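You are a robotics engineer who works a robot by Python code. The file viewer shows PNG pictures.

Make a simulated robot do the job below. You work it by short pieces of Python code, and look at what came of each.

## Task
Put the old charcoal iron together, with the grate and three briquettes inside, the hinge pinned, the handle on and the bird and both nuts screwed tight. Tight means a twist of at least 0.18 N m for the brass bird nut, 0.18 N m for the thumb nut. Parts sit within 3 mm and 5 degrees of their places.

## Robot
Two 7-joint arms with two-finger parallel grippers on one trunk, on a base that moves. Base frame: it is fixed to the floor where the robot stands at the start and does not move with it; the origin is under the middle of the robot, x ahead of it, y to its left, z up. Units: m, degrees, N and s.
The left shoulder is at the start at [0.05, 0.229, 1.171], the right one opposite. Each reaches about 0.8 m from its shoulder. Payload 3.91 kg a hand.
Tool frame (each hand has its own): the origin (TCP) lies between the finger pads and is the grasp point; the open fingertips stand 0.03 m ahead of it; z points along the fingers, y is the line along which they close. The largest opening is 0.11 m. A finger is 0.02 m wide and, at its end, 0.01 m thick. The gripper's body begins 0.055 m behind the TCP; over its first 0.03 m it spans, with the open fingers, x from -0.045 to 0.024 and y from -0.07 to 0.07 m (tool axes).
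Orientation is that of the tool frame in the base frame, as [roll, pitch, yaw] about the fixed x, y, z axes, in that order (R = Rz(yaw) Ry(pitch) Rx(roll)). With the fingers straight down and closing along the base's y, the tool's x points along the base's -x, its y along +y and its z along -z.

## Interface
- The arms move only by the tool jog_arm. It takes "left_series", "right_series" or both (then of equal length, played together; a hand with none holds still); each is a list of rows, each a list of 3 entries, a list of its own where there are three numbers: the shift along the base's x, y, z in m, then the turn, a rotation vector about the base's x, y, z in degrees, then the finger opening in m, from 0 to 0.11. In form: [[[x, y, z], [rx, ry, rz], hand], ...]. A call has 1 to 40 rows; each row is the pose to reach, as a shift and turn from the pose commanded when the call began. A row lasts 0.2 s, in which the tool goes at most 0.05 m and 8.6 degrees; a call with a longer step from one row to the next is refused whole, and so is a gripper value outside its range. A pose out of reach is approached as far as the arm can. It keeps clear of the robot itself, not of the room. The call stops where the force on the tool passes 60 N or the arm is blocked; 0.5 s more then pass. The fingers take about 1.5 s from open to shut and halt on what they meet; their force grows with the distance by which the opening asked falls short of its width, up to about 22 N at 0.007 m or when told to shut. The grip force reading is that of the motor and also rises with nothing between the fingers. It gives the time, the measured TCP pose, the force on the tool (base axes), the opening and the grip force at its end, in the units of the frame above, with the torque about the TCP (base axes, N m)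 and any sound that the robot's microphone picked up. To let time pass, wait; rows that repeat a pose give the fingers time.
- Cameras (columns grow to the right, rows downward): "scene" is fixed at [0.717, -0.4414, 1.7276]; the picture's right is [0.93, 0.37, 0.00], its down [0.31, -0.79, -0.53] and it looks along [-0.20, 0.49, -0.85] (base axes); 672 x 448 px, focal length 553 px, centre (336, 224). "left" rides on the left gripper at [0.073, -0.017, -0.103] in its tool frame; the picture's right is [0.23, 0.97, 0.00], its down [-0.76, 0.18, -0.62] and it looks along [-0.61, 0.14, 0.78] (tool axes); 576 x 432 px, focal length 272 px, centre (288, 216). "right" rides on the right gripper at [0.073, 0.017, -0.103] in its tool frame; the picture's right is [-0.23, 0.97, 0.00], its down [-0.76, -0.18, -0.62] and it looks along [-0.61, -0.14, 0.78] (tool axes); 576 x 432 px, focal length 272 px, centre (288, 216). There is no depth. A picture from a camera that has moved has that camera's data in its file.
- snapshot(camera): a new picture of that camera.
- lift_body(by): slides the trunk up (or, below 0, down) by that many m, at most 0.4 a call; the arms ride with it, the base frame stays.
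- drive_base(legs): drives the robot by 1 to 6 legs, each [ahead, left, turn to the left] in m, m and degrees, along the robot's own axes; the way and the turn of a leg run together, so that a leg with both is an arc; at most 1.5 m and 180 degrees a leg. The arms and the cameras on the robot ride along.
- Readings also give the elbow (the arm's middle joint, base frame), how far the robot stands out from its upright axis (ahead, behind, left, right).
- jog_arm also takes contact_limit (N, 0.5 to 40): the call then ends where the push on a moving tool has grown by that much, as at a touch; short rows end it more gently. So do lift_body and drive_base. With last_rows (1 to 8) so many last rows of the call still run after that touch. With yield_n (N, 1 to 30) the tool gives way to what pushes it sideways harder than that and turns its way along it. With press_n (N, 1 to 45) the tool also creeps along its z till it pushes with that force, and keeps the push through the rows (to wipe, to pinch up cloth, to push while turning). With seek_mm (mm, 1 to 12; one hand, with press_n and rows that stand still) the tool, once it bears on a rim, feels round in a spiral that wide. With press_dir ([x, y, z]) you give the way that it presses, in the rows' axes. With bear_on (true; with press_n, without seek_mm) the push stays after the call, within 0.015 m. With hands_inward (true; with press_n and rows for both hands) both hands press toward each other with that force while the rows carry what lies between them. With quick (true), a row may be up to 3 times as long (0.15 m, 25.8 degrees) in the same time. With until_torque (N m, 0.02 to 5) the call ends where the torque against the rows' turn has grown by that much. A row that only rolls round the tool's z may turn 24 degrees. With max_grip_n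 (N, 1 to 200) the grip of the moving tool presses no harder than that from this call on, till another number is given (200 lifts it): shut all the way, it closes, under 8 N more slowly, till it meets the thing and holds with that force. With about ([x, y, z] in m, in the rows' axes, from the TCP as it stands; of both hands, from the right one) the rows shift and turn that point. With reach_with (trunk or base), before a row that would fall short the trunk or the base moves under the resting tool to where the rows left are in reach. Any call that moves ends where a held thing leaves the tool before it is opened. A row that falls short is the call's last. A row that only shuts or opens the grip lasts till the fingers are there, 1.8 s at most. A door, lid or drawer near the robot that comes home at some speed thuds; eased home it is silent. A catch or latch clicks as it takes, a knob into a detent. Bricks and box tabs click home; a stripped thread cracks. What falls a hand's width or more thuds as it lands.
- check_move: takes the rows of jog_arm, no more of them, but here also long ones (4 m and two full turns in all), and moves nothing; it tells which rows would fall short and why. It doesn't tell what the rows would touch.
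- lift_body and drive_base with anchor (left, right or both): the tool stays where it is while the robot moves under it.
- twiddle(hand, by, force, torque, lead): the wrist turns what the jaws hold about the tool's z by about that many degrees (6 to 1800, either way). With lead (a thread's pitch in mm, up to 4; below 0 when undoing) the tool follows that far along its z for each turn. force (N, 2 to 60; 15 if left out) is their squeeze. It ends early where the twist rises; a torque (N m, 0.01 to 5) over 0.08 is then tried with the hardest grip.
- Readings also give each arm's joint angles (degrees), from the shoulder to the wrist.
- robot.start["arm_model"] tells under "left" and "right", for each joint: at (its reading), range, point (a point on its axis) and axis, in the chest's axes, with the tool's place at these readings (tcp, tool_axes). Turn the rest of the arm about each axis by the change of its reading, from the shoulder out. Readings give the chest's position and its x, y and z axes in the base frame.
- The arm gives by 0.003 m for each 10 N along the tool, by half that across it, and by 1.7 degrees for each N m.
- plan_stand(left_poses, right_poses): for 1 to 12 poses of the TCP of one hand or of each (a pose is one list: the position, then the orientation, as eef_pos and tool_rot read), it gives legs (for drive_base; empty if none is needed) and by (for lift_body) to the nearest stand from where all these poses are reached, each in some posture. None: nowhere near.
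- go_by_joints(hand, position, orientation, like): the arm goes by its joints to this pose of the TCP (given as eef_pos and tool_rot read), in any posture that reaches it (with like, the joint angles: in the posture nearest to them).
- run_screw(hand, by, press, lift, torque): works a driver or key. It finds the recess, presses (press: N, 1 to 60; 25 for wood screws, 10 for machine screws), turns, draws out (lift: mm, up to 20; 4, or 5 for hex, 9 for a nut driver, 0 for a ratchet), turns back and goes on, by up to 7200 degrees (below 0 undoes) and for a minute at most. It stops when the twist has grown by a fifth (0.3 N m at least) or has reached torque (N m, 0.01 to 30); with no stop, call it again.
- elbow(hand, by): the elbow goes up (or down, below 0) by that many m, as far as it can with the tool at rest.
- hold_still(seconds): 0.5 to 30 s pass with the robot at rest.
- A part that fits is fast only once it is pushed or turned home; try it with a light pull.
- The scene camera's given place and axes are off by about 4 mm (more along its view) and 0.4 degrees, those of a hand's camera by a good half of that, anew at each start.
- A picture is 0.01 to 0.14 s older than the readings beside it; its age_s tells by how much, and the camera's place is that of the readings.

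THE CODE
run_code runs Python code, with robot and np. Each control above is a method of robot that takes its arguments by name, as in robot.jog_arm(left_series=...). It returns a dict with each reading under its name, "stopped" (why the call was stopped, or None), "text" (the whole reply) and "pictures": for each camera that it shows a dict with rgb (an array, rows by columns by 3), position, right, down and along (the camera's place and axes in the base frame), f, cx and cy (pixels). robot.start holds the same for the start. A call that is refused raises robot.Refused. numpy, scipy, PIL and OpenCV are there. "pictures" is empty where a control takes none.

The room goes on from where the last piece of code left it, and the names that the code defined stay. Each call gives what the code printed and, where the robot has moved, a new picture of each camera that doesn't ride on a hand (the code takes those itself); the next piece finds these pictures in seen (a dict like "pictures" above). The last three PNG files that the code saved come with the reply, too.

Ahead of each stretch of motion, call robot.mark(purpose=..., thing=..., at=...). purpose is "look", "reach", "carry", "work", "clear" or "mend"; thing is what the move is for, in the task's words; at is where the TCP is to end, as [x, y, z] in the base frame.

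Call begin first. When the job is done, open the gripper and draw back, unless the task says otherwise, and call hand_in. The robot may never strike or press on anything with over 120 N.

Request:
begin()

```text
The code runs in /workdir/runs/start0.
t: 0.0
left_eef_pos: [0.4391, 0.1911, 1.1483]
left_tool_rot: [-180.0, 0.0, -179.8]
left_force: [-0.7, -0.5, -0.4]
left_moment: [0.02, 0.02, 0.02]
left_finger_gap: 0.11
left_gripper_force: 0.1
left_joint angles: [111.7, 43.5, -87.9, 99.2, -71.3, 104.0, -121.6]
left_elbow: [0.2692, 0.4282, 1.2609]
right_eef_pos: [0.3042, -0.1777, 1.2032]
right_tool_rot: [179.9, 0.1, 180.0]
right_force: [0.6, -0.2, 0.1]
right_moment: [0.03, -0.02, -0.02]
right_finger_gap: 0.1101
right_gripper_force: 0.0
right_joint angles: [109.8, 46.2, -65.0, 119.4, -55.8, 115.2, -95.9]
right_elbow: [0.2593, -0.441, 1.2562]
trunk travel left (down, up): [-0.391, 0.112]
robot x, y, heading: [0.0005, 0.0036, 0.1]
stands out: [0.487, 0.295, 0.49, 0.508]
chest position: [0.0006, 0.0002, 1.1706]
chest axes: [[1.0, 0.0, 0.0], [0.0, 1.0, 0.0], [0.0, 0.0, 1.0]]
at 0 s; pictures: scene
```

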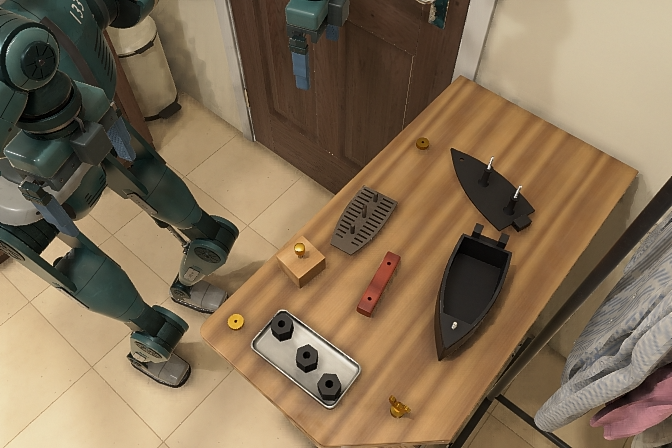

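```python
from PIL import Image
import cv2
print(robot.start.keys())
print(robot.start['text'])
print(robot.start['arm_model'])
p=robot.start['pictures']['scene']
print({k:v for k,v in p.items() if k!='rgb'})
Image.fromarray(p['rgb']).crop((190,60,650,448)).resize((1380,1164),Image.LANCZOS).save('s.png')
L=robot.snapshot(camera='left');R=robot.snapshot(camera='right')
Image.fromarray(L['pictures']['left']['rgb']).resize((1152,864),Image.LANCZOS).save('l.png')
Image.fromarray(R['pictures']['right']['rgb']).resize((1152,864),Image.LANCZOS).save('r.png')
print({k:v for k,v in L['pictures']['left'].items() if k!='rgb'})
print({k:v for k,v in R['pictures']['right'].items() if k!='rgb'})
print([m for m in dir(robot) if not m.startswith('_')])
```

```text
dict_keys(['stopped', 'text', 't', 'left_eef_pos', 'left_tool_rot', 'left_force', 'left_moment', 'left_finger_gap', 'left_gripper_force', 'left_joint angles', 'left_elbow', 'right_eef_pos', 'right_tool_rot', 'right_force', 'right_moment', 'right_finger_gap', 'right_gripper_force', 'right_joint angles', 'right_elbow', 'trunk travel left (down, up)', 'robot x, y, heading', 'stands out', 'chest position', 'chest axes', 'pictures', 'arm_model'])
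t: 0.0
left_eef_pos: [0.4391, 0.1911, 1.1483]
left_tool_rot: [-180.0, 0.0, -179.8]
left_force: [-0.7, -0.5, -0.4]
left_moment: [0.02, 0.02, 0.02]
left_finger_gap: 0.11
left_gripper_force: 0.1
left_joint angles: [111.7, 43.5, -87.9, 99.2, -71.3, 104.0, -121.6]
left_elbow: [0.2692, 0.4282, 1.2609]
right_eef_pos: [0.3042, -0.1777, 1.2032]
right_tool_rot: [179.9, 0.1, 180.0]
right_force: [0.6, -0.2, 0.1]
right_moment: [0.03, -0.02, -0.02]
right_finger_gap: 0.1101
right_gripper_force: 0.0
right_joint angles: [109.8, 46.2, -65.0, 119.4, -55.8, 115.2, -95.9]
right_elbow: [0.2593, -0.441, 1.2562]
trunk travel left (down, up): [-0.391, 0.112]
robot x, y, heading: [0.0005, 0.0036, 0.1]
stands out: [0.487, 0.295, 0.49, 0.508]
chest position: [0.0006, 0.0002, 1.1706]
chest axes: [[1.0, 0.0, 0.0], [0.0, 1.0, 0.0], [0.0, 0.0, 1.0]]
{'left': {'at': [111.72, 43.5, -87.9, 99.15, -71.33, 103.99, -121.64], 'range': [[-66.0, 170.0], [-23.0, 147.0], [-147.0, 147.0], [2.0, 144.0], [-164.0, 164.0], [-115.0, 115.0], [-172.0, 172.0]], 'point': [[0.05, 0.1646, 0.0], [0.05, 0.229, 0.0], [0.1127, 0.293, 0.025], [0.2714, 0.4279, 0.089], [0.3357, 0.3599, 0.1184], [0.4398, 0.1916, 0.1678], [0.4398, 0.1916, 0.1128]], 'axis': [[0.0, -1.0, 0.0], [-0.37, 0.0, 0.929], [-0.6739, -0.6883, -0.2684], [0.3932, -0.0266, -0.9191], [-0.5103, 0.8252, -0.2422], [0.8505, 0.526, 0.0002], [-0.0004, 0.0002, 1.0]], 'slides': [False, False, False, False, False, False, False], 'tcp': [0.4399, 0.1916, -0.0222], 'tool_axes': [[-1.0, -0.0017, -0.0004], [-0.0017, 1.0, -0.0002], [0.0004, -0.0002, -1.0]]}, 'right': {'at': [109.81, 46.25, -64.97, 119.37, -55.85, 115.16, -95.88], 'range': [[-66.0, 170.0], [-23.0, 147.0], [-147.0, 147.0], [2.0, 144.0], [-164.0, 164.0], [-115.0, 115.0], [-172.0, 172.0]], 'point': [[0.05, -0.1646, 0.0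], [0.05, -0.229, 0.0], [0.1105, -0.2962, 0.0218], [0.2611, -0.4404, 0.085], [0.286, -0.3604, 0.136], [0.3049, -0.1767, 0.2228], [0.3049, -0.1767, 0.1678]], 'axis': [[0.0, -1.0, 0.0], [0.3389, 0.0, -0.9408], [0.6506, -0.7224, 0.2343], [-0.5946, -0.2925, 0.7489], [0.0927, 0.9003, 0.4252], [-0.9947, 0.1024, -0.0001], [0.0001, 0.0, -1.0]], 'slides': [False, False, False, False, False, False, False], 'tcp': [0.3049, -0.1767, 0.0328], 'tool_axes': [[-1.0, 0.0, -0.0001], [0.0, 1.0, 0.0], [0.0001, 0.0, -1.0]]}}
{'position': array([ 0.717 , -0.4414,  1.7276]), 'right': array([0.9287, 0.3709, 0.    ]), 'down': array([ 0.3138, -0.7858, -0.5329]), 'along': array([-0.1976,  0.4949, -0.8462]), 'f': 553.3, 'cx': 336.0, 'cy': 224.0, 'age_s': 0.089}
{'position': array([0.3672, 0.1742, 1.252 ]), 'right': array([-2.300e-01,  9.732e-01, -7.000e-04]), 'down': array([0.7615, 0.1804, 0.6226]), 'along': array([ 0.606 ,  0.1426, -0.7825]), 'f': 271.9, 'cx': 288.0, 'cy': 216.0, 'age_s': 0.101}
{'position': array([ 0.2322, -0.159 ,  1.3054]), 'right': array([2.274e-01, 9.738e-01, 1.000e-04]), 'down': array([ 0.7622, -0.1781,  0.6224]), 'along': array([ 0.6061, -0.1414, -0.7827]), 'f': 271.9, 'cx': 288.0, 'cy': 216.0, 'age_s': 0.072}
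['Refused', 'start']
at 0 s; pictures: s.png, l.png, r.png
```

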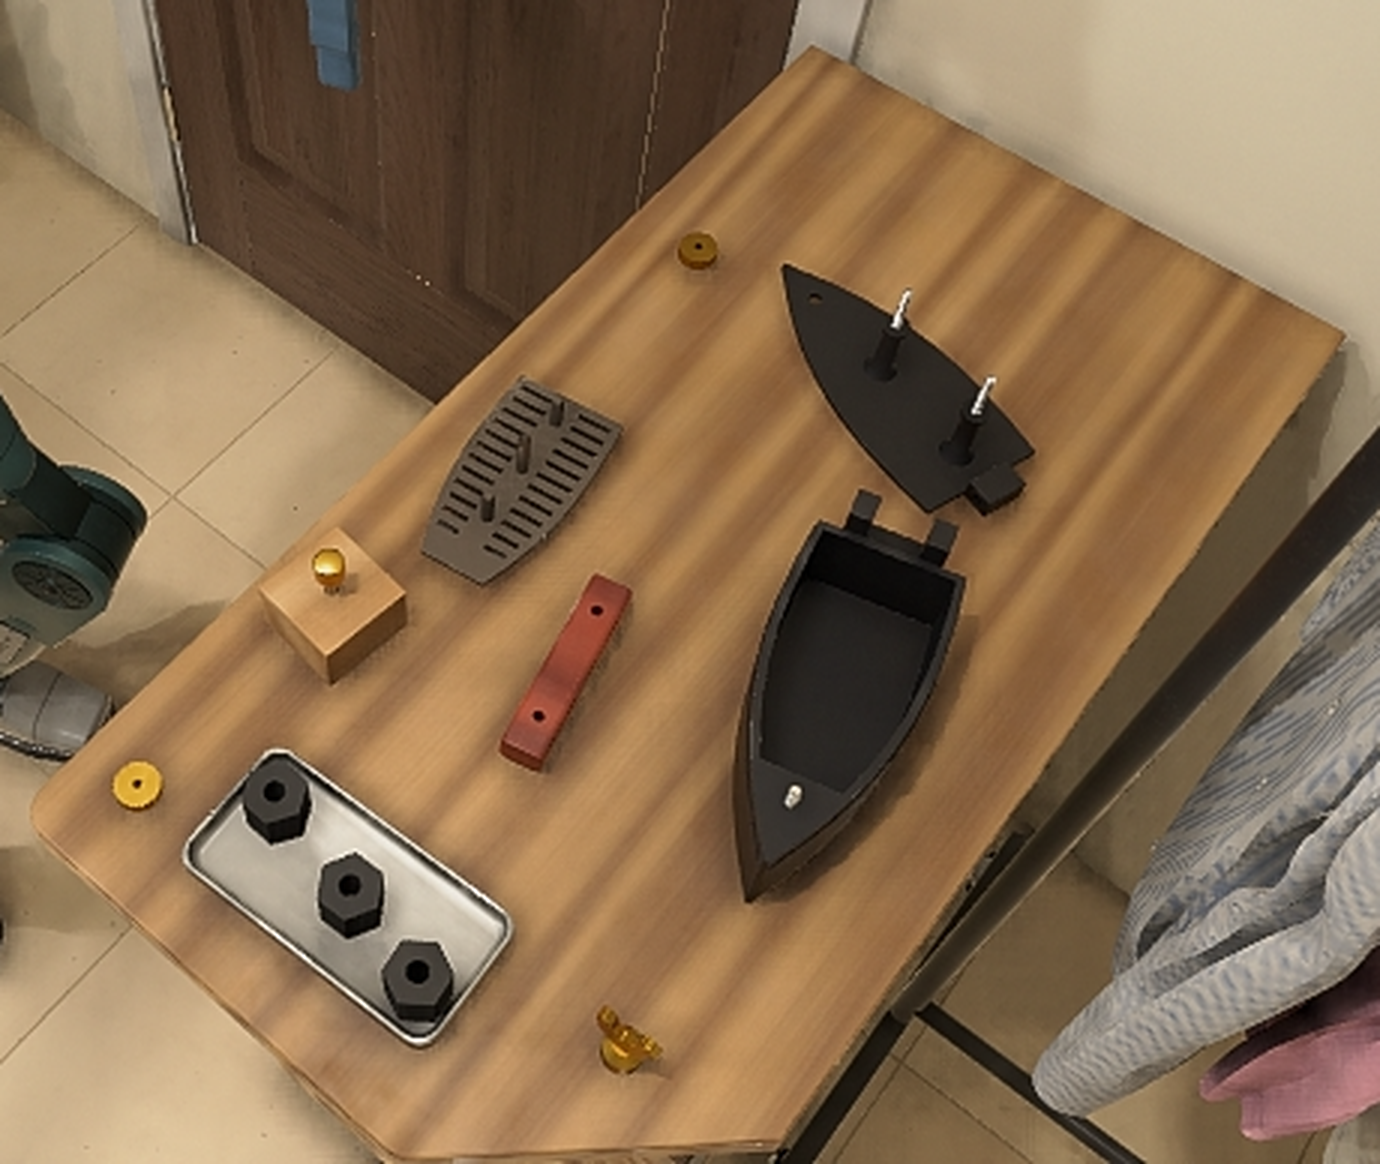

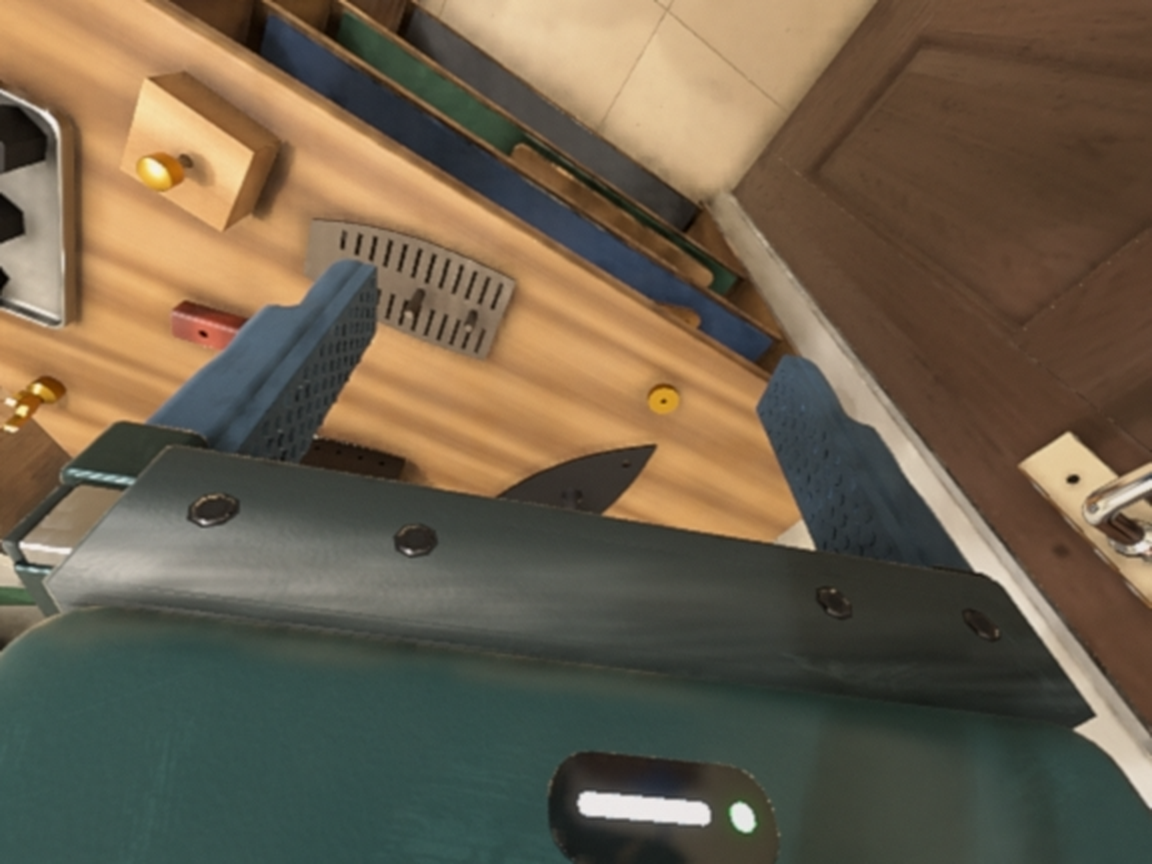

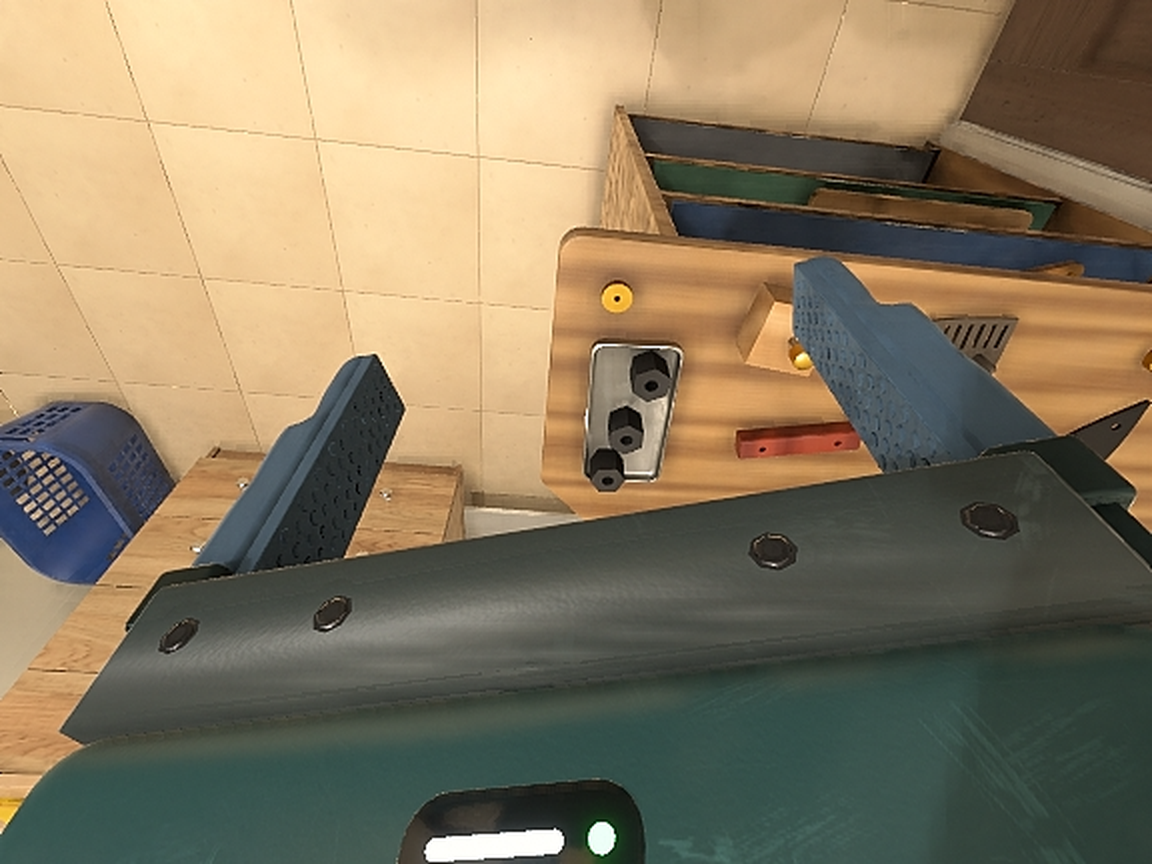

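```python
from scipy.spatial.transform import Rotation as Rot
S0=robot.start['pictures']['scene']; L0=L['pictures']['left']; R0=R['pictures']['right']
def ray(p,u,v):
    d=np.array(p['along'])+np.array(p['right'])*(u-p['cx'])/p['f']+np.array(p['down'])*(v-p['cy'])/p['f']
    return np.array(p['position'],float),d/np.linalg.norm(d)
def onz(p,u,v,z):
    o,d=ray(p,u,v); return o+d*(z-o[2])/d[2]
def proj(p,X):
    d=np.array(X,float)-p['position']; z=d@p['along']
    return np.array([p['cx']+p['f']*(d@p['right'])/z,p['cy']+p['f']*(d@p['down'])/z]).T
def tri(obs):
    A=np.zeros((3,3));b=np.zeros(3)
    for p,u,v in obs:
        o,d=ray(p,u,v);M=np.eye(3)-np.outer(d,d);A+=M;b+=M@o
    X=np.linalg.solve(A,b)
    return X.round(4),[ (proj(p,X)-[u,v]).round(1).tolist() for p,u,v in obs]
def zoom(p,box,k,name,grid=10,pts=None,gain=1.0):
    x0,y0,x1,y1=box
    im=p['rgb'] if isinstance(p,dict) else p
    im=np.clip(255*(im.astype(float)/255)**(1/gain),0,255).astype(np.uint8)
    a=np.array(Image.fromarray(im).crop(box).resize(((x1-x0)*k,(y1-y0)*k),Image.BICUBIC))
    a=np.ascontiguousarray(a)
    if grid:
        for x in range((x0//grid+1)*grid,x1,grid):
            X=int((x-x0)*k); cv2.line(a,(X,0),(X,8),(0,255,255),1); cv2.putText(a,str(x),(X-12,20),0,0.38,(0,255,255),1)
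            for y in range((y0//grid+1)*grid,y1,grid):
                cv2.circle(a,(X,int((y-y0)*k)),1,(0,255,255),-1)
        for y in range((y0//grid+1)*grid,y1,grid):
            Y=int((y-y0)*k); cv2.line(a,(0,Y),(8,Y),(0,255,255),1); cv2.putText(a,str(y),(10,Y+4),0,0.38,(0,255,255),1)
    if pts is not None:
        for q in pts:
            cv2.circle(a,(int((q[0]-x0)*k),int((q[1]-y0)*k)),2,(255,0,255),-1)
    Image.fromarray(a).save(name)
def avg(cam,n=6):
    ps=[robot.snapshot(camera=cam)['pictures'][cam] for i in range(n)]
    p=dict(ps[-1]); p['rgb']=np.mean([q['rgb'].astype(float) for q in ps],0).round().astype(np.uint8); return p
S0=avg('scene',8)
zoom(S0,(420,210,530,370),8,'a.png',gain=1.8)
zoom(S0,(405,125,545,245),8,'b.png',gain=1.8)
zoom(S0,(270,175,410,325),8,'c.png',gain=1.3)
```

```text
at 0 s; pictures: a.png, b.png, c.png
```

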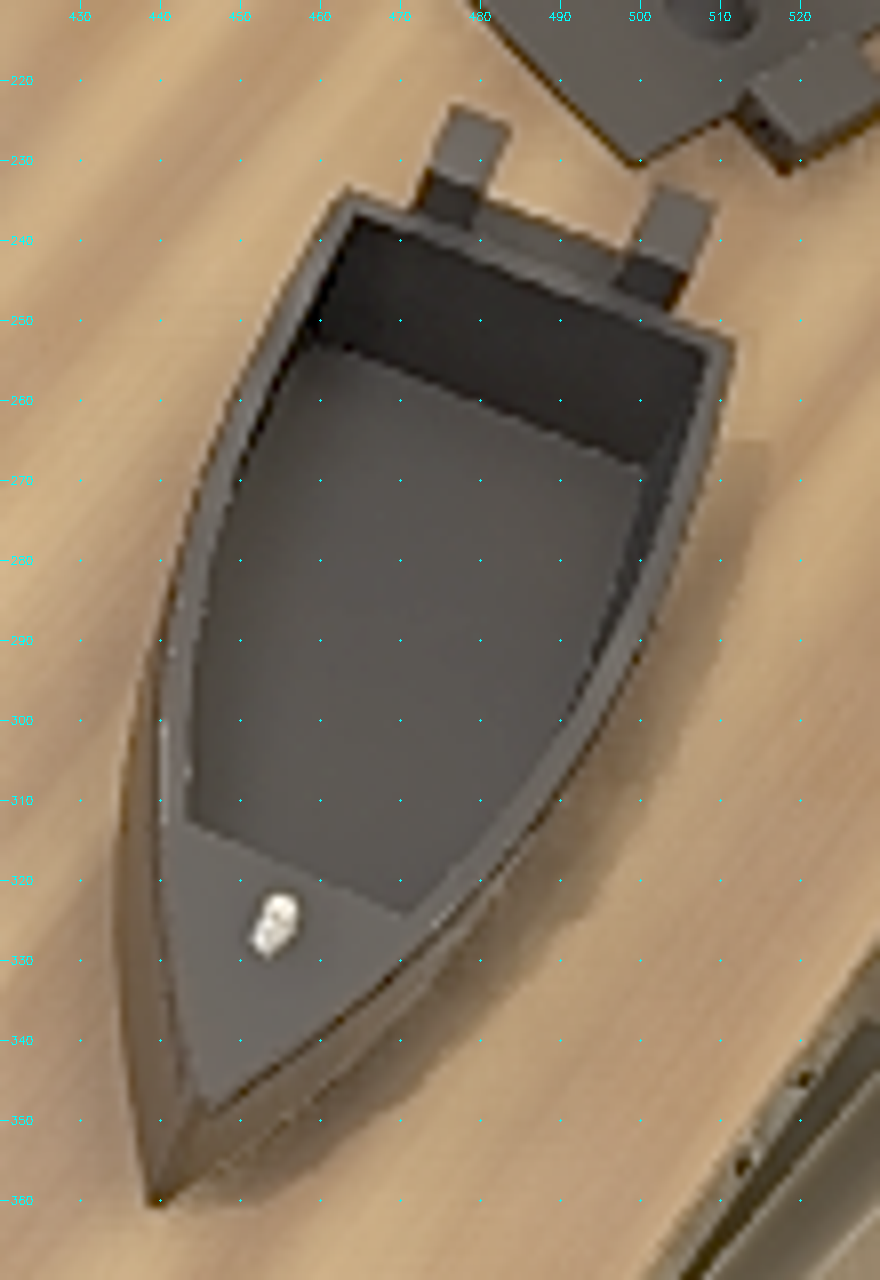

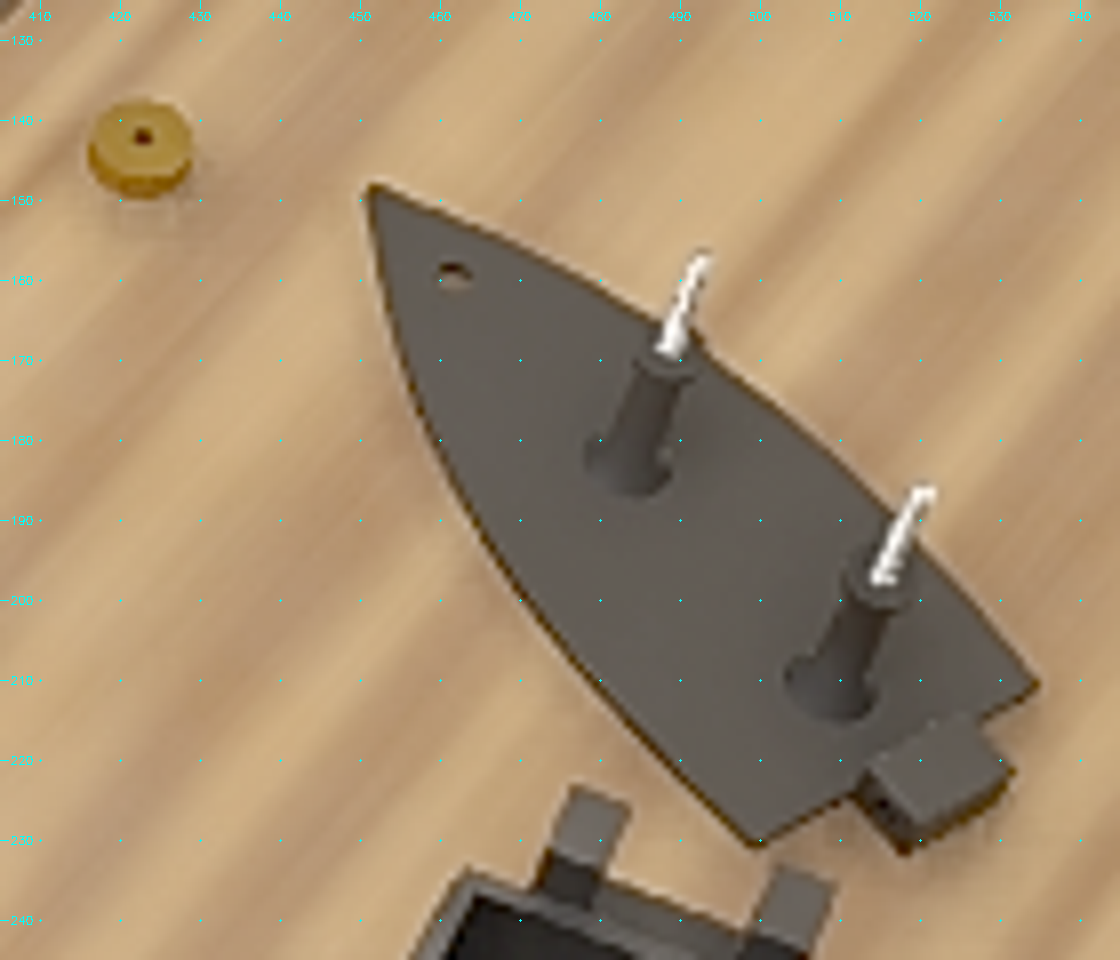

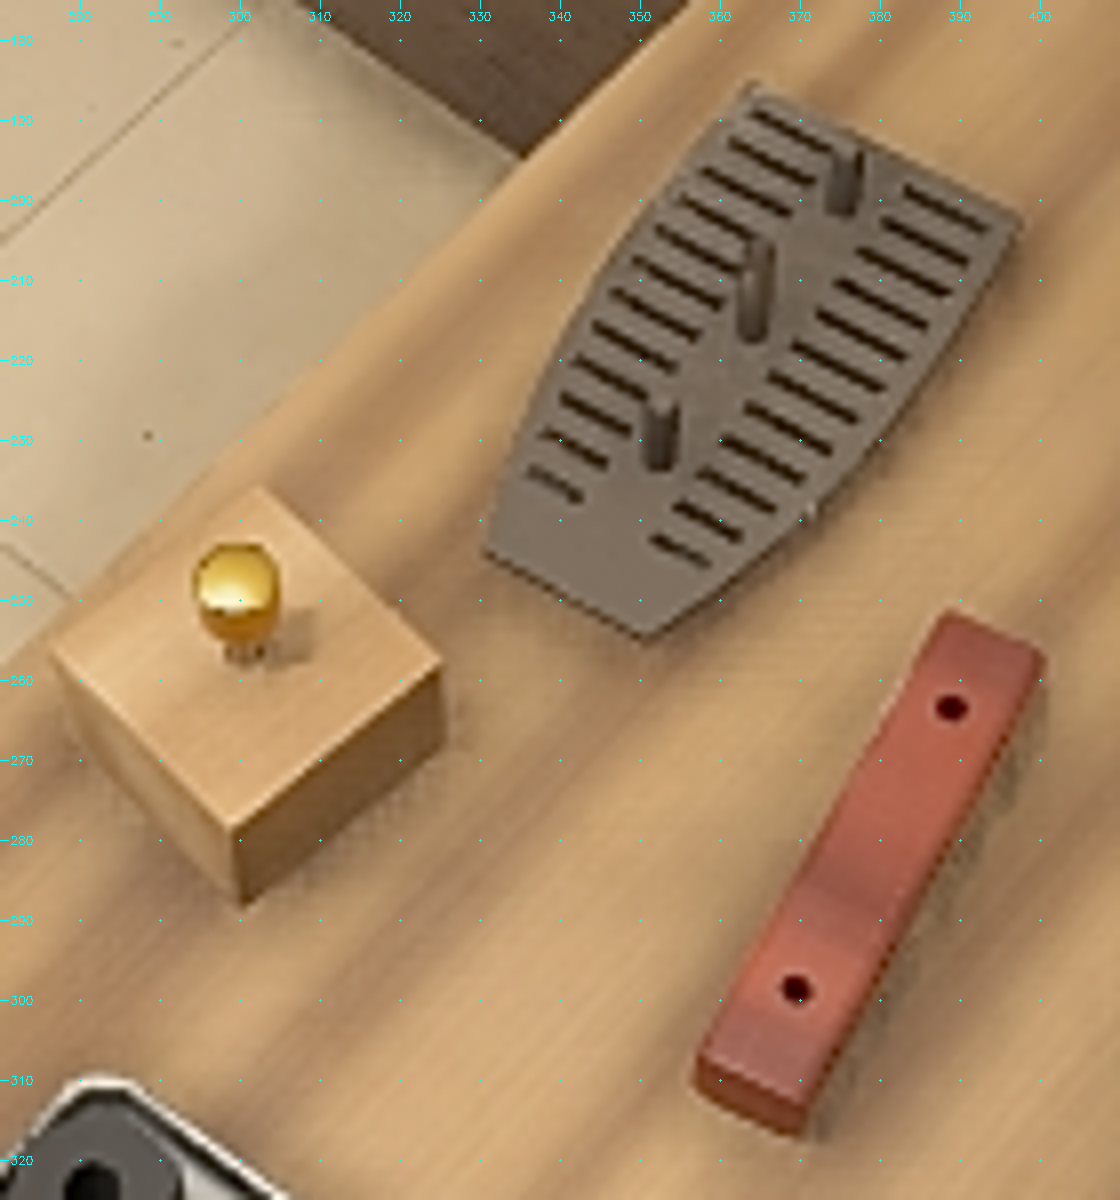

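```python
L0=avg('left');R0=avg('right')
zoom(S0,(220,300,420,430),6,'a.png',gain=1.5)
zoom(L0,(0,20,350,270),4,'b.png',grid=20,gain=1.3)
zoom(R0,(280,120,576,260),5,'c.png',gain=1.3)
```

```text
at 0 s; pictures: a.png, b.png, c.png
```

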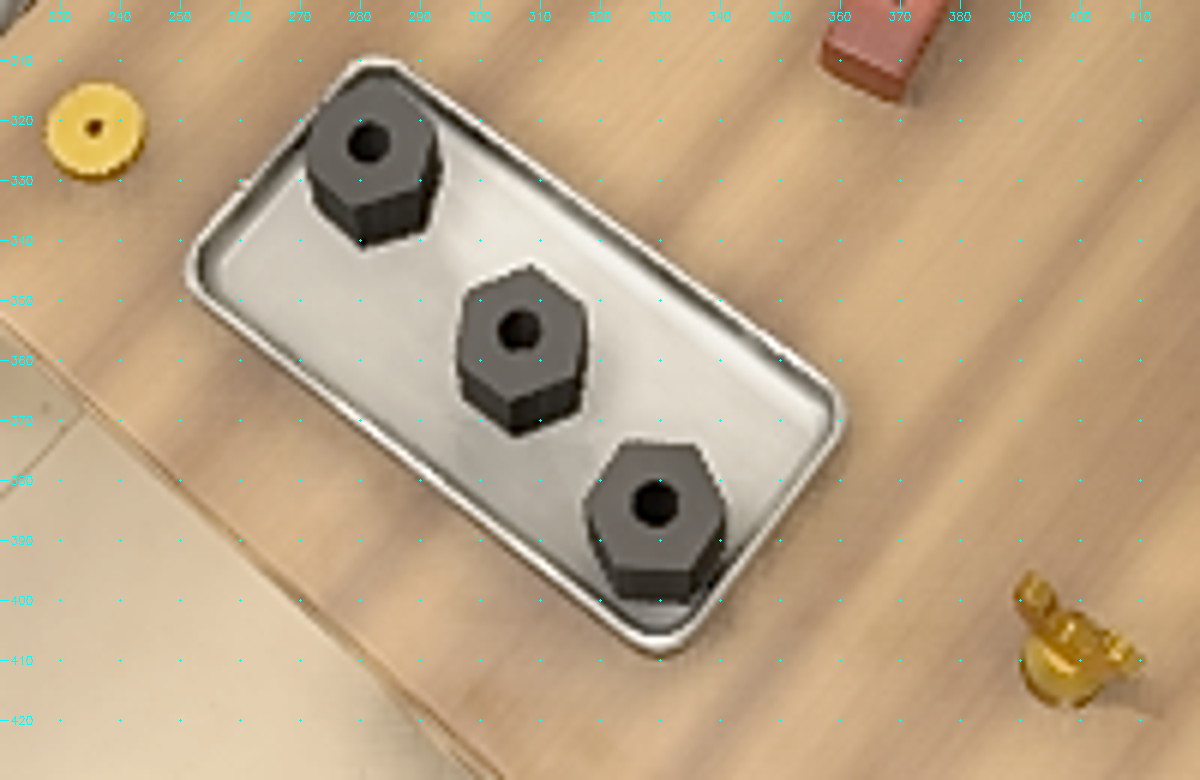

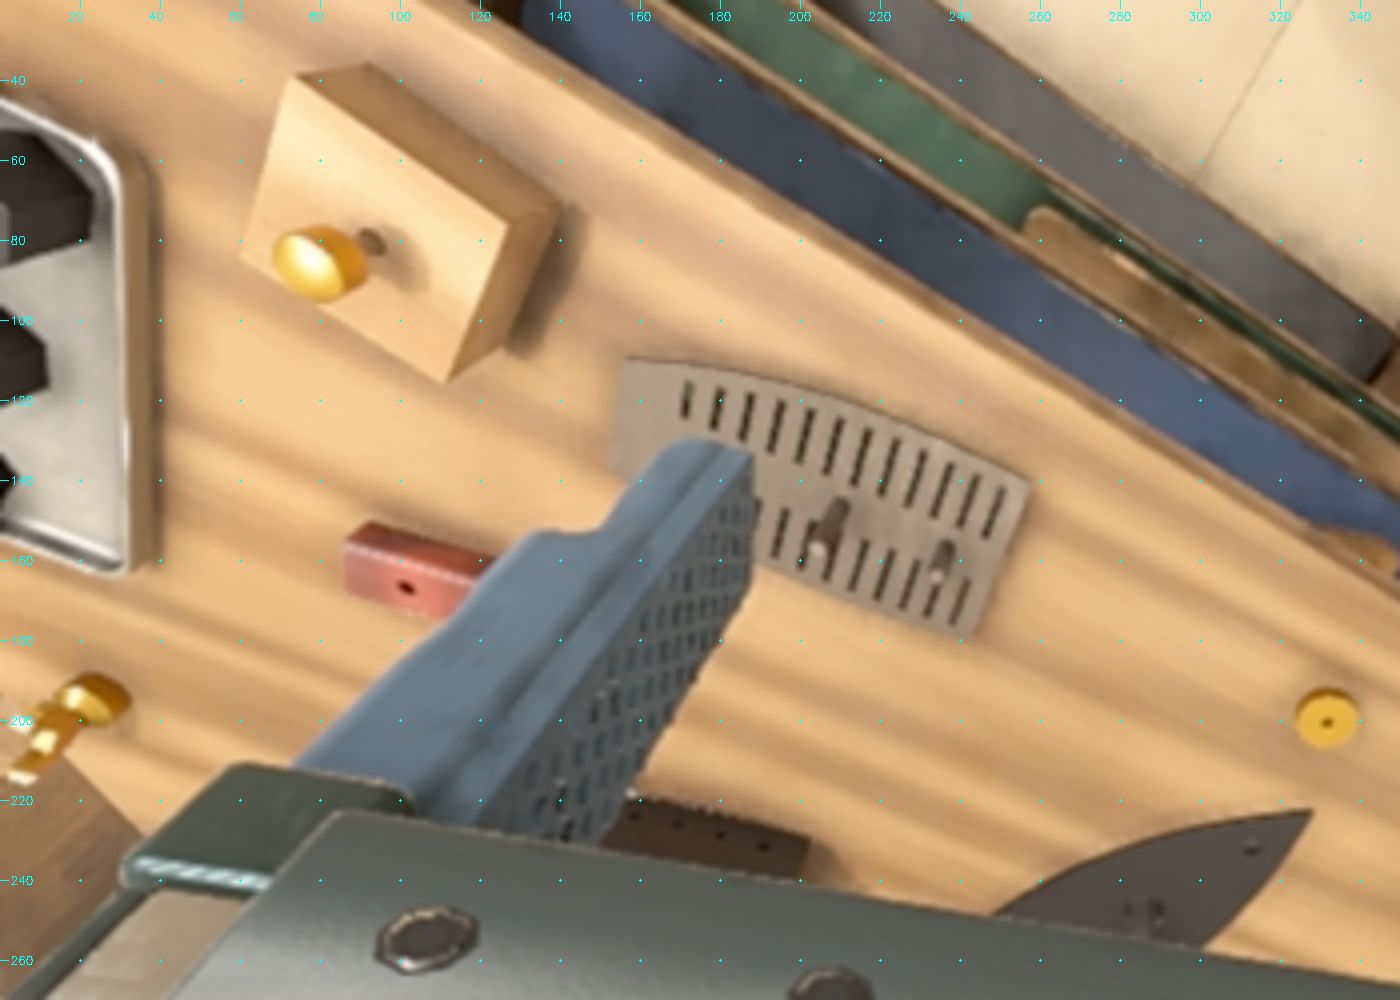

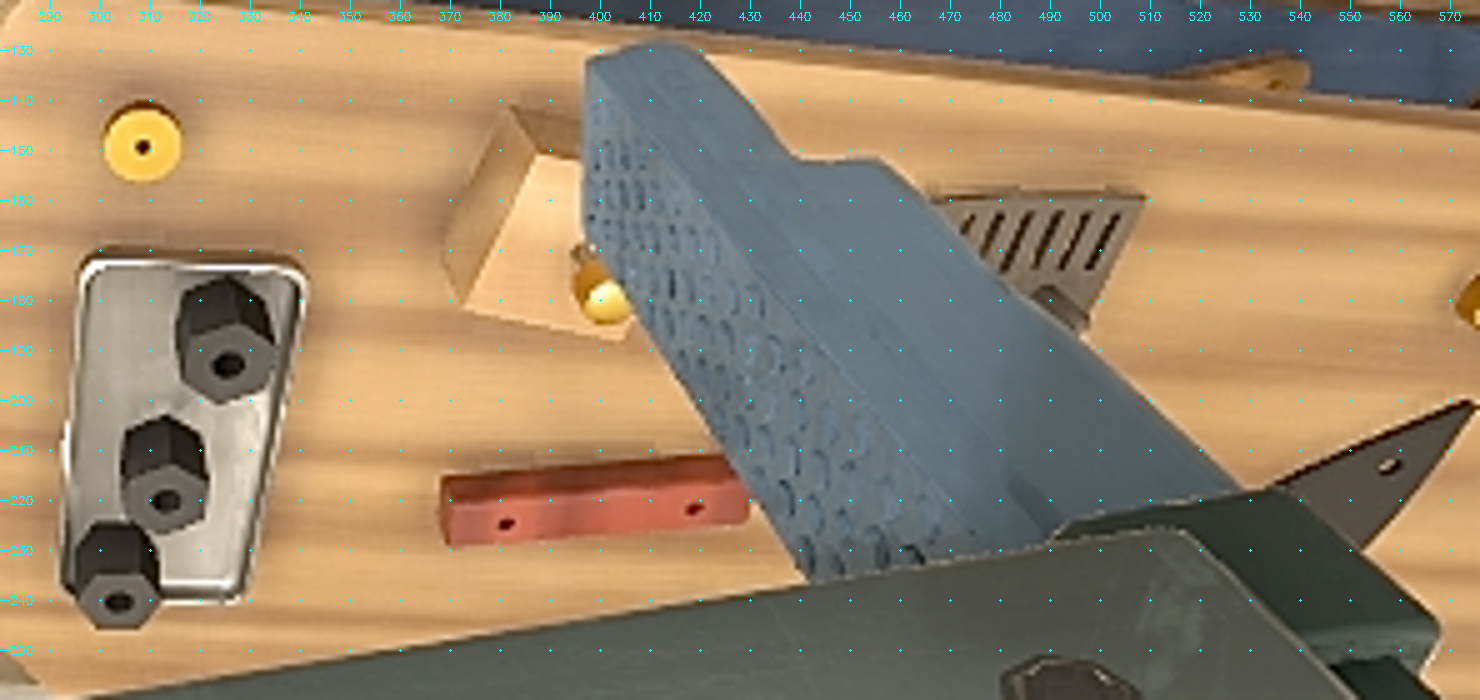

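```python
F={
'nutR':[(S0,235.8,321.2),(R0,308.6,149.3)],
'nutL':[(S0,422.9,142.1),(L0,331.8,200.5)],
'b1':[(S0,281.5,323.9),(R0,325.6,192.9)],
'b2':[(S0,306.5,355),(R0,313.1,220)],
'b3':[(S0,329.2,383.8),(R0,303.8,240.2)],
'h1':[(S0,369.5,298.6),(R0,381.3,224.7),(L0,101.5,166.7)],
'h2':[(S0,389,263.5),(R0,418.8,221.8)],
'lidtip':[(S0,451.4,147.9),(L0,328,222.3),(R0,574.5,200.3)],
'lidhole':[(S0,461.7,159.5),(L0,313.3,231.8),(R0,558,213.3)],
'g_rl':[(S0,363.7,185.3),(L0,257.5,140.5),(R0,509,159.3)],
'g_rr':[(S0,398,202.3),(L0,242.5,179.5)],
'g_fl':[(S0,330.2,243.8),(L0,156.5,109.5)],
'peg_mid_top':[(S0,365,205.5),(L0,204.7,157)],
'peg_rear_top':[(S0,376.3,193),(L0,234.3,163.8)],
'peg_mid_base':[(S0,364,216.5),(L0,210,146.5)],
'peg_rear_base':[(S0,375.2,200.7),(L0,236.7,157)],
'blk1':[(S0,276,256.5),(L0,73.7,39),(R0,387.3,151)],
'blk2':[(S0,302.5,235.5),(L0,126.5,75.7)],
'blk3':[(S0,325.2,257.7),(L0,111.3,115.5),(R0,404.7,187.8)],
'blk4':[(S0,298.7,278.7),(L0,60,84.3),(R0,372.8,181.7)],
'knob':[(S0,299.6,247.5),(L0,77,85.5),(R0,401,180)],
}
for k,o in F.items(): print(k,*tri(o))
```

```text
nutR [ 0.4343 -0.1733  0.8688] [[1.6, -1.5], [-2.0, -0.5]]
nutL [0.6085 0.3061 0.8737] [[0.8, -0.7], [-0.7, -1.0]]
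b1 [ 0.5124 -0.1581  0.8942] [[1.5, -1.7], [-1.9, -0.4]]
b2 [ 0.5698 -0.1906  0.8943] [[1.4, -1.6], [-1.6, -0.4]]
b3 [ 0.6193 -0.2188  0.8939] [[1.4, -1.6], [-1.5, -0.4]]
h1 [ 0.6264 -0.0577  0.8798] [[1.3, -1.7], [-1.5, -0.1], [-0.2, -0.6]]
h2 [0.6346 0.0163 0.8807] [[0.7, -1.5], [-1.6, -0.3]]
lidtip [0.664  0.3206 0.8645] [[0.1, -0.8], [0.2, -0.3], [-1.4, 0.2]]
lidhole [0.6915 0.2997 0.8655] [[0.5, -1.3], [-0.2, -0.6], [-1.4, 0.1]]
g_rl [0.534  0.1665 0.869 ] [[1.2, -1.7], [-0.5, -1.3], [-1.9, 0.1]]
g_rr [0.6076 0.1531 0.8653] [[0.9, -0.5], [-0.7, -1.0]]
g_fl [0.5233 0.0221 0.8641] [[1.4, -0.3], [-1.1, -1.9]]
peg_mid_top [0.5598 0.0988 0.9027] [[1.2, -0.5], [-0.9, -1.5]]
peg_rear_top [0.5672 0.1394 0.8921] [[0.9, -0.5], [-0.7, -1.1]]
peg_mid_base [0.56   0.0981 0.8675] [[1.3, -0.5], [-0.9, -1.6]]
peg_rear_base [0.5674 0.139  0.8683] [[1.3, -0.6], [-0.9, -1.6]]
blk1 [ 0.4535 -0.0495  0.8956] [[2.1, -1.8], [-1.3, -1.5], [-2.2, -0.5]]
blk2 [0.4786 0.0024 0.8954] [[1.1, -0.1], [-1.1, -1.7]]
blk3 [ 0.532  -0.021   0.8972] [[1.6, -2.1], [-0.3, -1.0], [-2.4, -0.1]]
blk4 [ 0.5066 -0.075   0.8973] [[1.7, -1.8], [-0.5, -1.3], [-2.1, -0.0]]
knob [ 0.4923 -0.0361  0.9281] [[1.3, -1.2], [-0.9, -0.7], [-1.4, -0.5]]
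at 0 s; pictures: none, as the robot has not moved
```

```python
np.set_printoptions(precision=4,suppress=True)
for z in (0.90,0.91,0.92):
    print(z)
    for k,(u,v) in dict(rl=(463.3,233.3),rr=(511.8,252.7),tip=(445.3,349.5),stud=(453.2,327.7),irl=(464.5,236.5),irr=(508.8,253.5),ifl=(443.3,312.3),ifr=(470.5,324.3),lug1=(478.8,228.5),lug2=(504.2,238.8)).items():
        print(' ',k,onz(S0,u,v,z))
print('sole tip',onz(S0,439.3,361,0.86))
print('floor rl',onz(S0,459.5,252.3,0.867),onz(S0,500.3,268.2,0.867))
print('lid',[onz(S0,u,v,0.865) for u,v in [(499.3,231),(535,210.5),(483.5,182.5),(508.8,210.5)]])
print('bird',onz(S0,397,412,0.865))
for u,v in [(201,329),(459,76),(638,171),(448,443),(320,445)]: print(onz(S0,u,v,0.86))
# top view
def topview(p,z,xr,yr,res,name,gain=1.3,grid=0.01,pts=None):
    xs=np.arange(xr[1],xr[0],-res); ys=np.arange(yr[1],yr[0],-res)
    X,Y=np.meshgrid(xs,ys,indexing='ij'); P=np.stack([X,Y,np.full_like(X,z)],-1).reshape(-1,3)
    uv=proj(p,P).reshape(len(xs),len(ys),2).astype(np.float32)-0.5
    a=cv2.remap(p['rgb'],uv[...,0],uv[...,1],cv2.INTER_CUBIC)
    a=np.ascontiguousarray(np.clip(255*(a/255.)**(1/gain),0,255).astype(np.uint8))
    if grid:
        gx=np.arange(np.ceil(xr[0]/grid),xr[1]/grid)*grid; gy=np.arange(np.ceil(yr[0]/grid),yr[1]/grid)*grid
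        for x in gx:
            r=int(round((xr[1]-x)/res)); cv2.putText(a,'%d'%round(x*1000),(2,r+4),0,0.38,(0,255,255),1)
            for y in gy: cv2.circle(a,(int(round((yr[1]-y)/res)),r),1,(0,255,255),-1)
        for y in gy: cv2.putText(a,'%d'%round(y*1000),(int((yr[1]-y)/res)-12,12),0,0.38,(0,255,255),1)
    if pts is not None:
        for q in pts: cv2.circle(a,(int(round((yr[1]-q[1])/res)),int(round((xr[1]-q[0])/res))),2,(255,0,255),-1)
    if name: Image.fromarray(a).save(name)
    return a
topview(S0,0.862,(0.3,1.0),(-0.4,0.65),0.0008,'a.png',grid=0.05)
```

```text
0.9
  rl [0.7377 0.1074 0.9   ]
  rr [0.8247 0.1003 0.9   ]
  tip [ 0.7658 -0.1077  0.9   ]
  stud [ 0.7677 -0.0686  0.9   ]
  irl [0.7413 0.1018 0.9   ]
  irr [0.8203 0.0969 0.9   ]
  ifl [ 0.746  -0.0491  0.9   ]
  ifr [ 0.7916 -0.0529  0.9   ]
  lug1 [0.7604 0.1271 0.9   ]
  lug2 [0.8066 0.1228 0.9   ]
0.91
  rl [0.7374 0.1007 0.91  ]
  rr [0.8234 0.0938 0.91  ]
  tip [ 0.7652 -0.1117  0.91  ]
  stud [ 0.7671 -0.0731  0.91  ]
  irl [0.741  0.0952 0.91  ]
  irr [0.8191 0.0904 0.91  ]
  ifl [ 0.7456 -0.0538  0.91  ]
  ifr [ 0.7907 -0.0576  0.91  ]
  lug1 [0.7599 0.1202 0.91  ]
  lug2 [0.8055 0.116  0.91  ]
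0.92
  rl [0.7372 0.0941 0.92  ]
  rr [0.8221 0.0872 0.92  ]
  tip [ 0.7646 -0.1158  0.92  ]
  stud [ 0.7665 -0.0776  0.92  ]
  irl [0.7407 0.0887 0.92  ]
  irr [0.8178 0.0839 0.92  ]
  ifl [ 0.7453 -0.0586  0.92  ]
  ifr [ 0.7898 -0.0623  0.92  ]
  lug1 [0.7594 0.1133 0.92  ]
  lug2 [0.8044 0.1092 0.92  ]
sole tip [ 0.7644 -0.1136  0.86  ]
floor rl [0.7424 0.0882 0.867 ] [0.817  0.0837 0.867 ]
lid [array([0.7984, 0.1598, 0.865 ]), array([0.8503, 0.2289, 0.865 ]), array([0.7453, 0.257 , 0.865 ]), array([0.8048, 0.2107, 0.865 ])]
bird [ 0.7266 -0.2157  0.865 ]
[ 0.383  -0.2076  0.86  ]
[0.6244 0.5296 0.86  ]
[1.0217 0.4016 0.86  ]
[ 0.811  -0.2289  0.86  ]
[ 0.6358 -0.3019  0.86  ]
at 0 s; pictures: a.png
```

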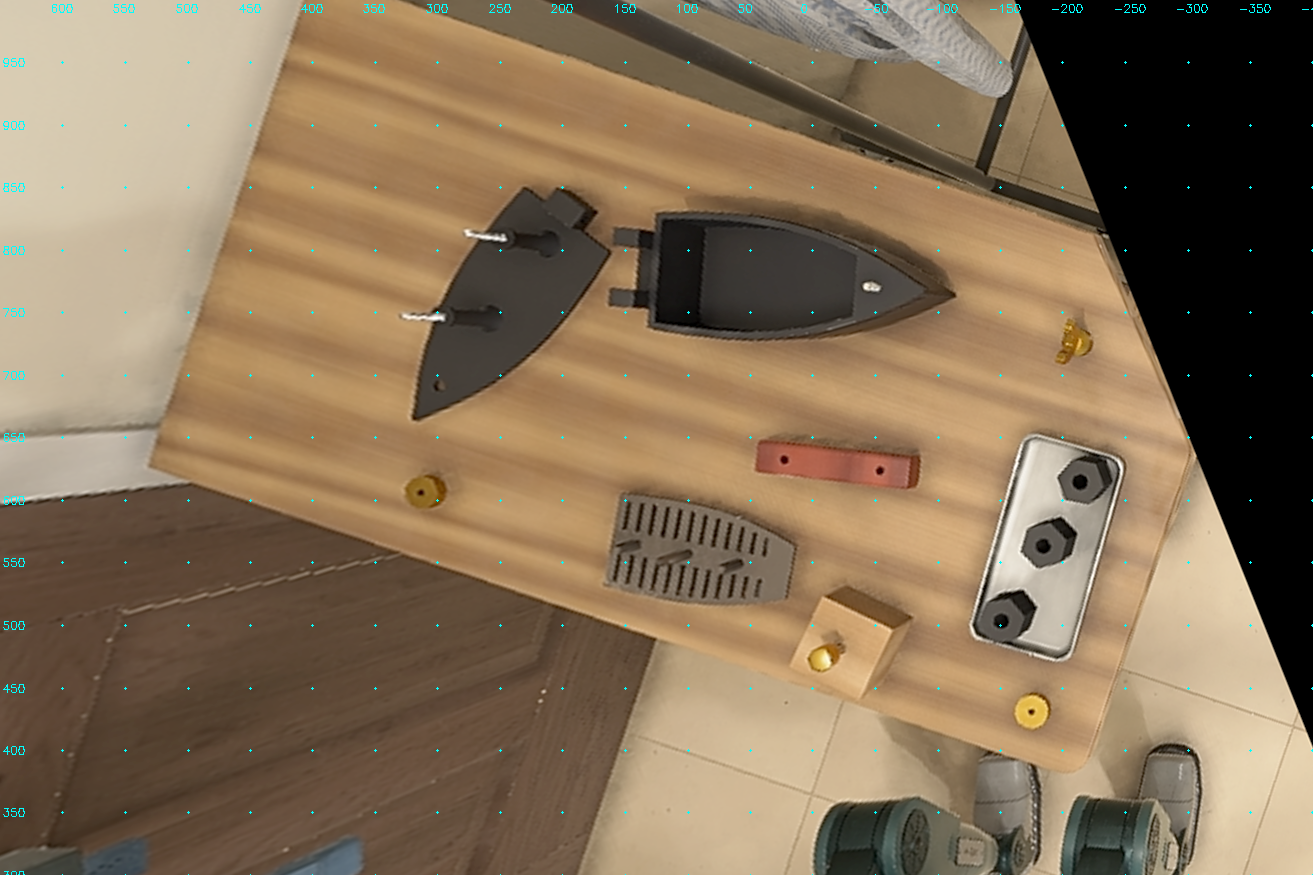

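```python
print('foot tips',onz(S0,190,375,0.02),onz(S0,228,300,0.02))
print('rack post',onz(S0,492,398,0.08))
print('door handle',tri([(S0,432,20),(L0,537,240)]))
print('wall base',onz(S0,250,140,0),onz(L0,362,98,0),onz(L0,435,5,0),onz(R0,480,60,0))
print('cab base',onz(R0,309,53,0),onz(R0,470,72,0))
D=[180,0,180]
r=robot.plan_stand(left_poses=[[0.56,0.098,0.91]+D,[0.778,0.03,0.91]+D,[0.78,0.23,0.91]+D,[0.61,0.306,0.89]+D,[0.78,0.07,1.02]+D],
  right_poses=[[0.512,-0.158,0.90]+D,[0.78,0.07,0.91]+D,[0.727,-0.216,0.91]+D,[0.434,-0.173,0.89]+D,[0.775,0.0,1.02]+D])
print(r['text'])
zoom(S0,(0,0,336,448),3,'a.png',grid=50)
zoom(S0,(336,0,672,448),3,'b.png',grid=50)
```

```text
foot tips [ 0.1022 -0.127   0.02  ] [0.0934 0.1428 0.02  ]
rack post [0.9818 0.1313 0.08  ]
door handle (array([0.5385, 0.5554, 0.9763]), [[0.9, -4.6], [-7.7, -3.9]])
wall base [-0.1625  0.815   0.    ] [0.6204 0.5656 0.    ] [0.2591 0.6971 0.    ] [0.6095 0.5837 0.    ]
cab base [ 0.4205 -0.1132  0.    ] [0.6484 0.5508 0.    ]
legs: None
by: None
at 0 s; pictures: scene, a.png, b.png
```

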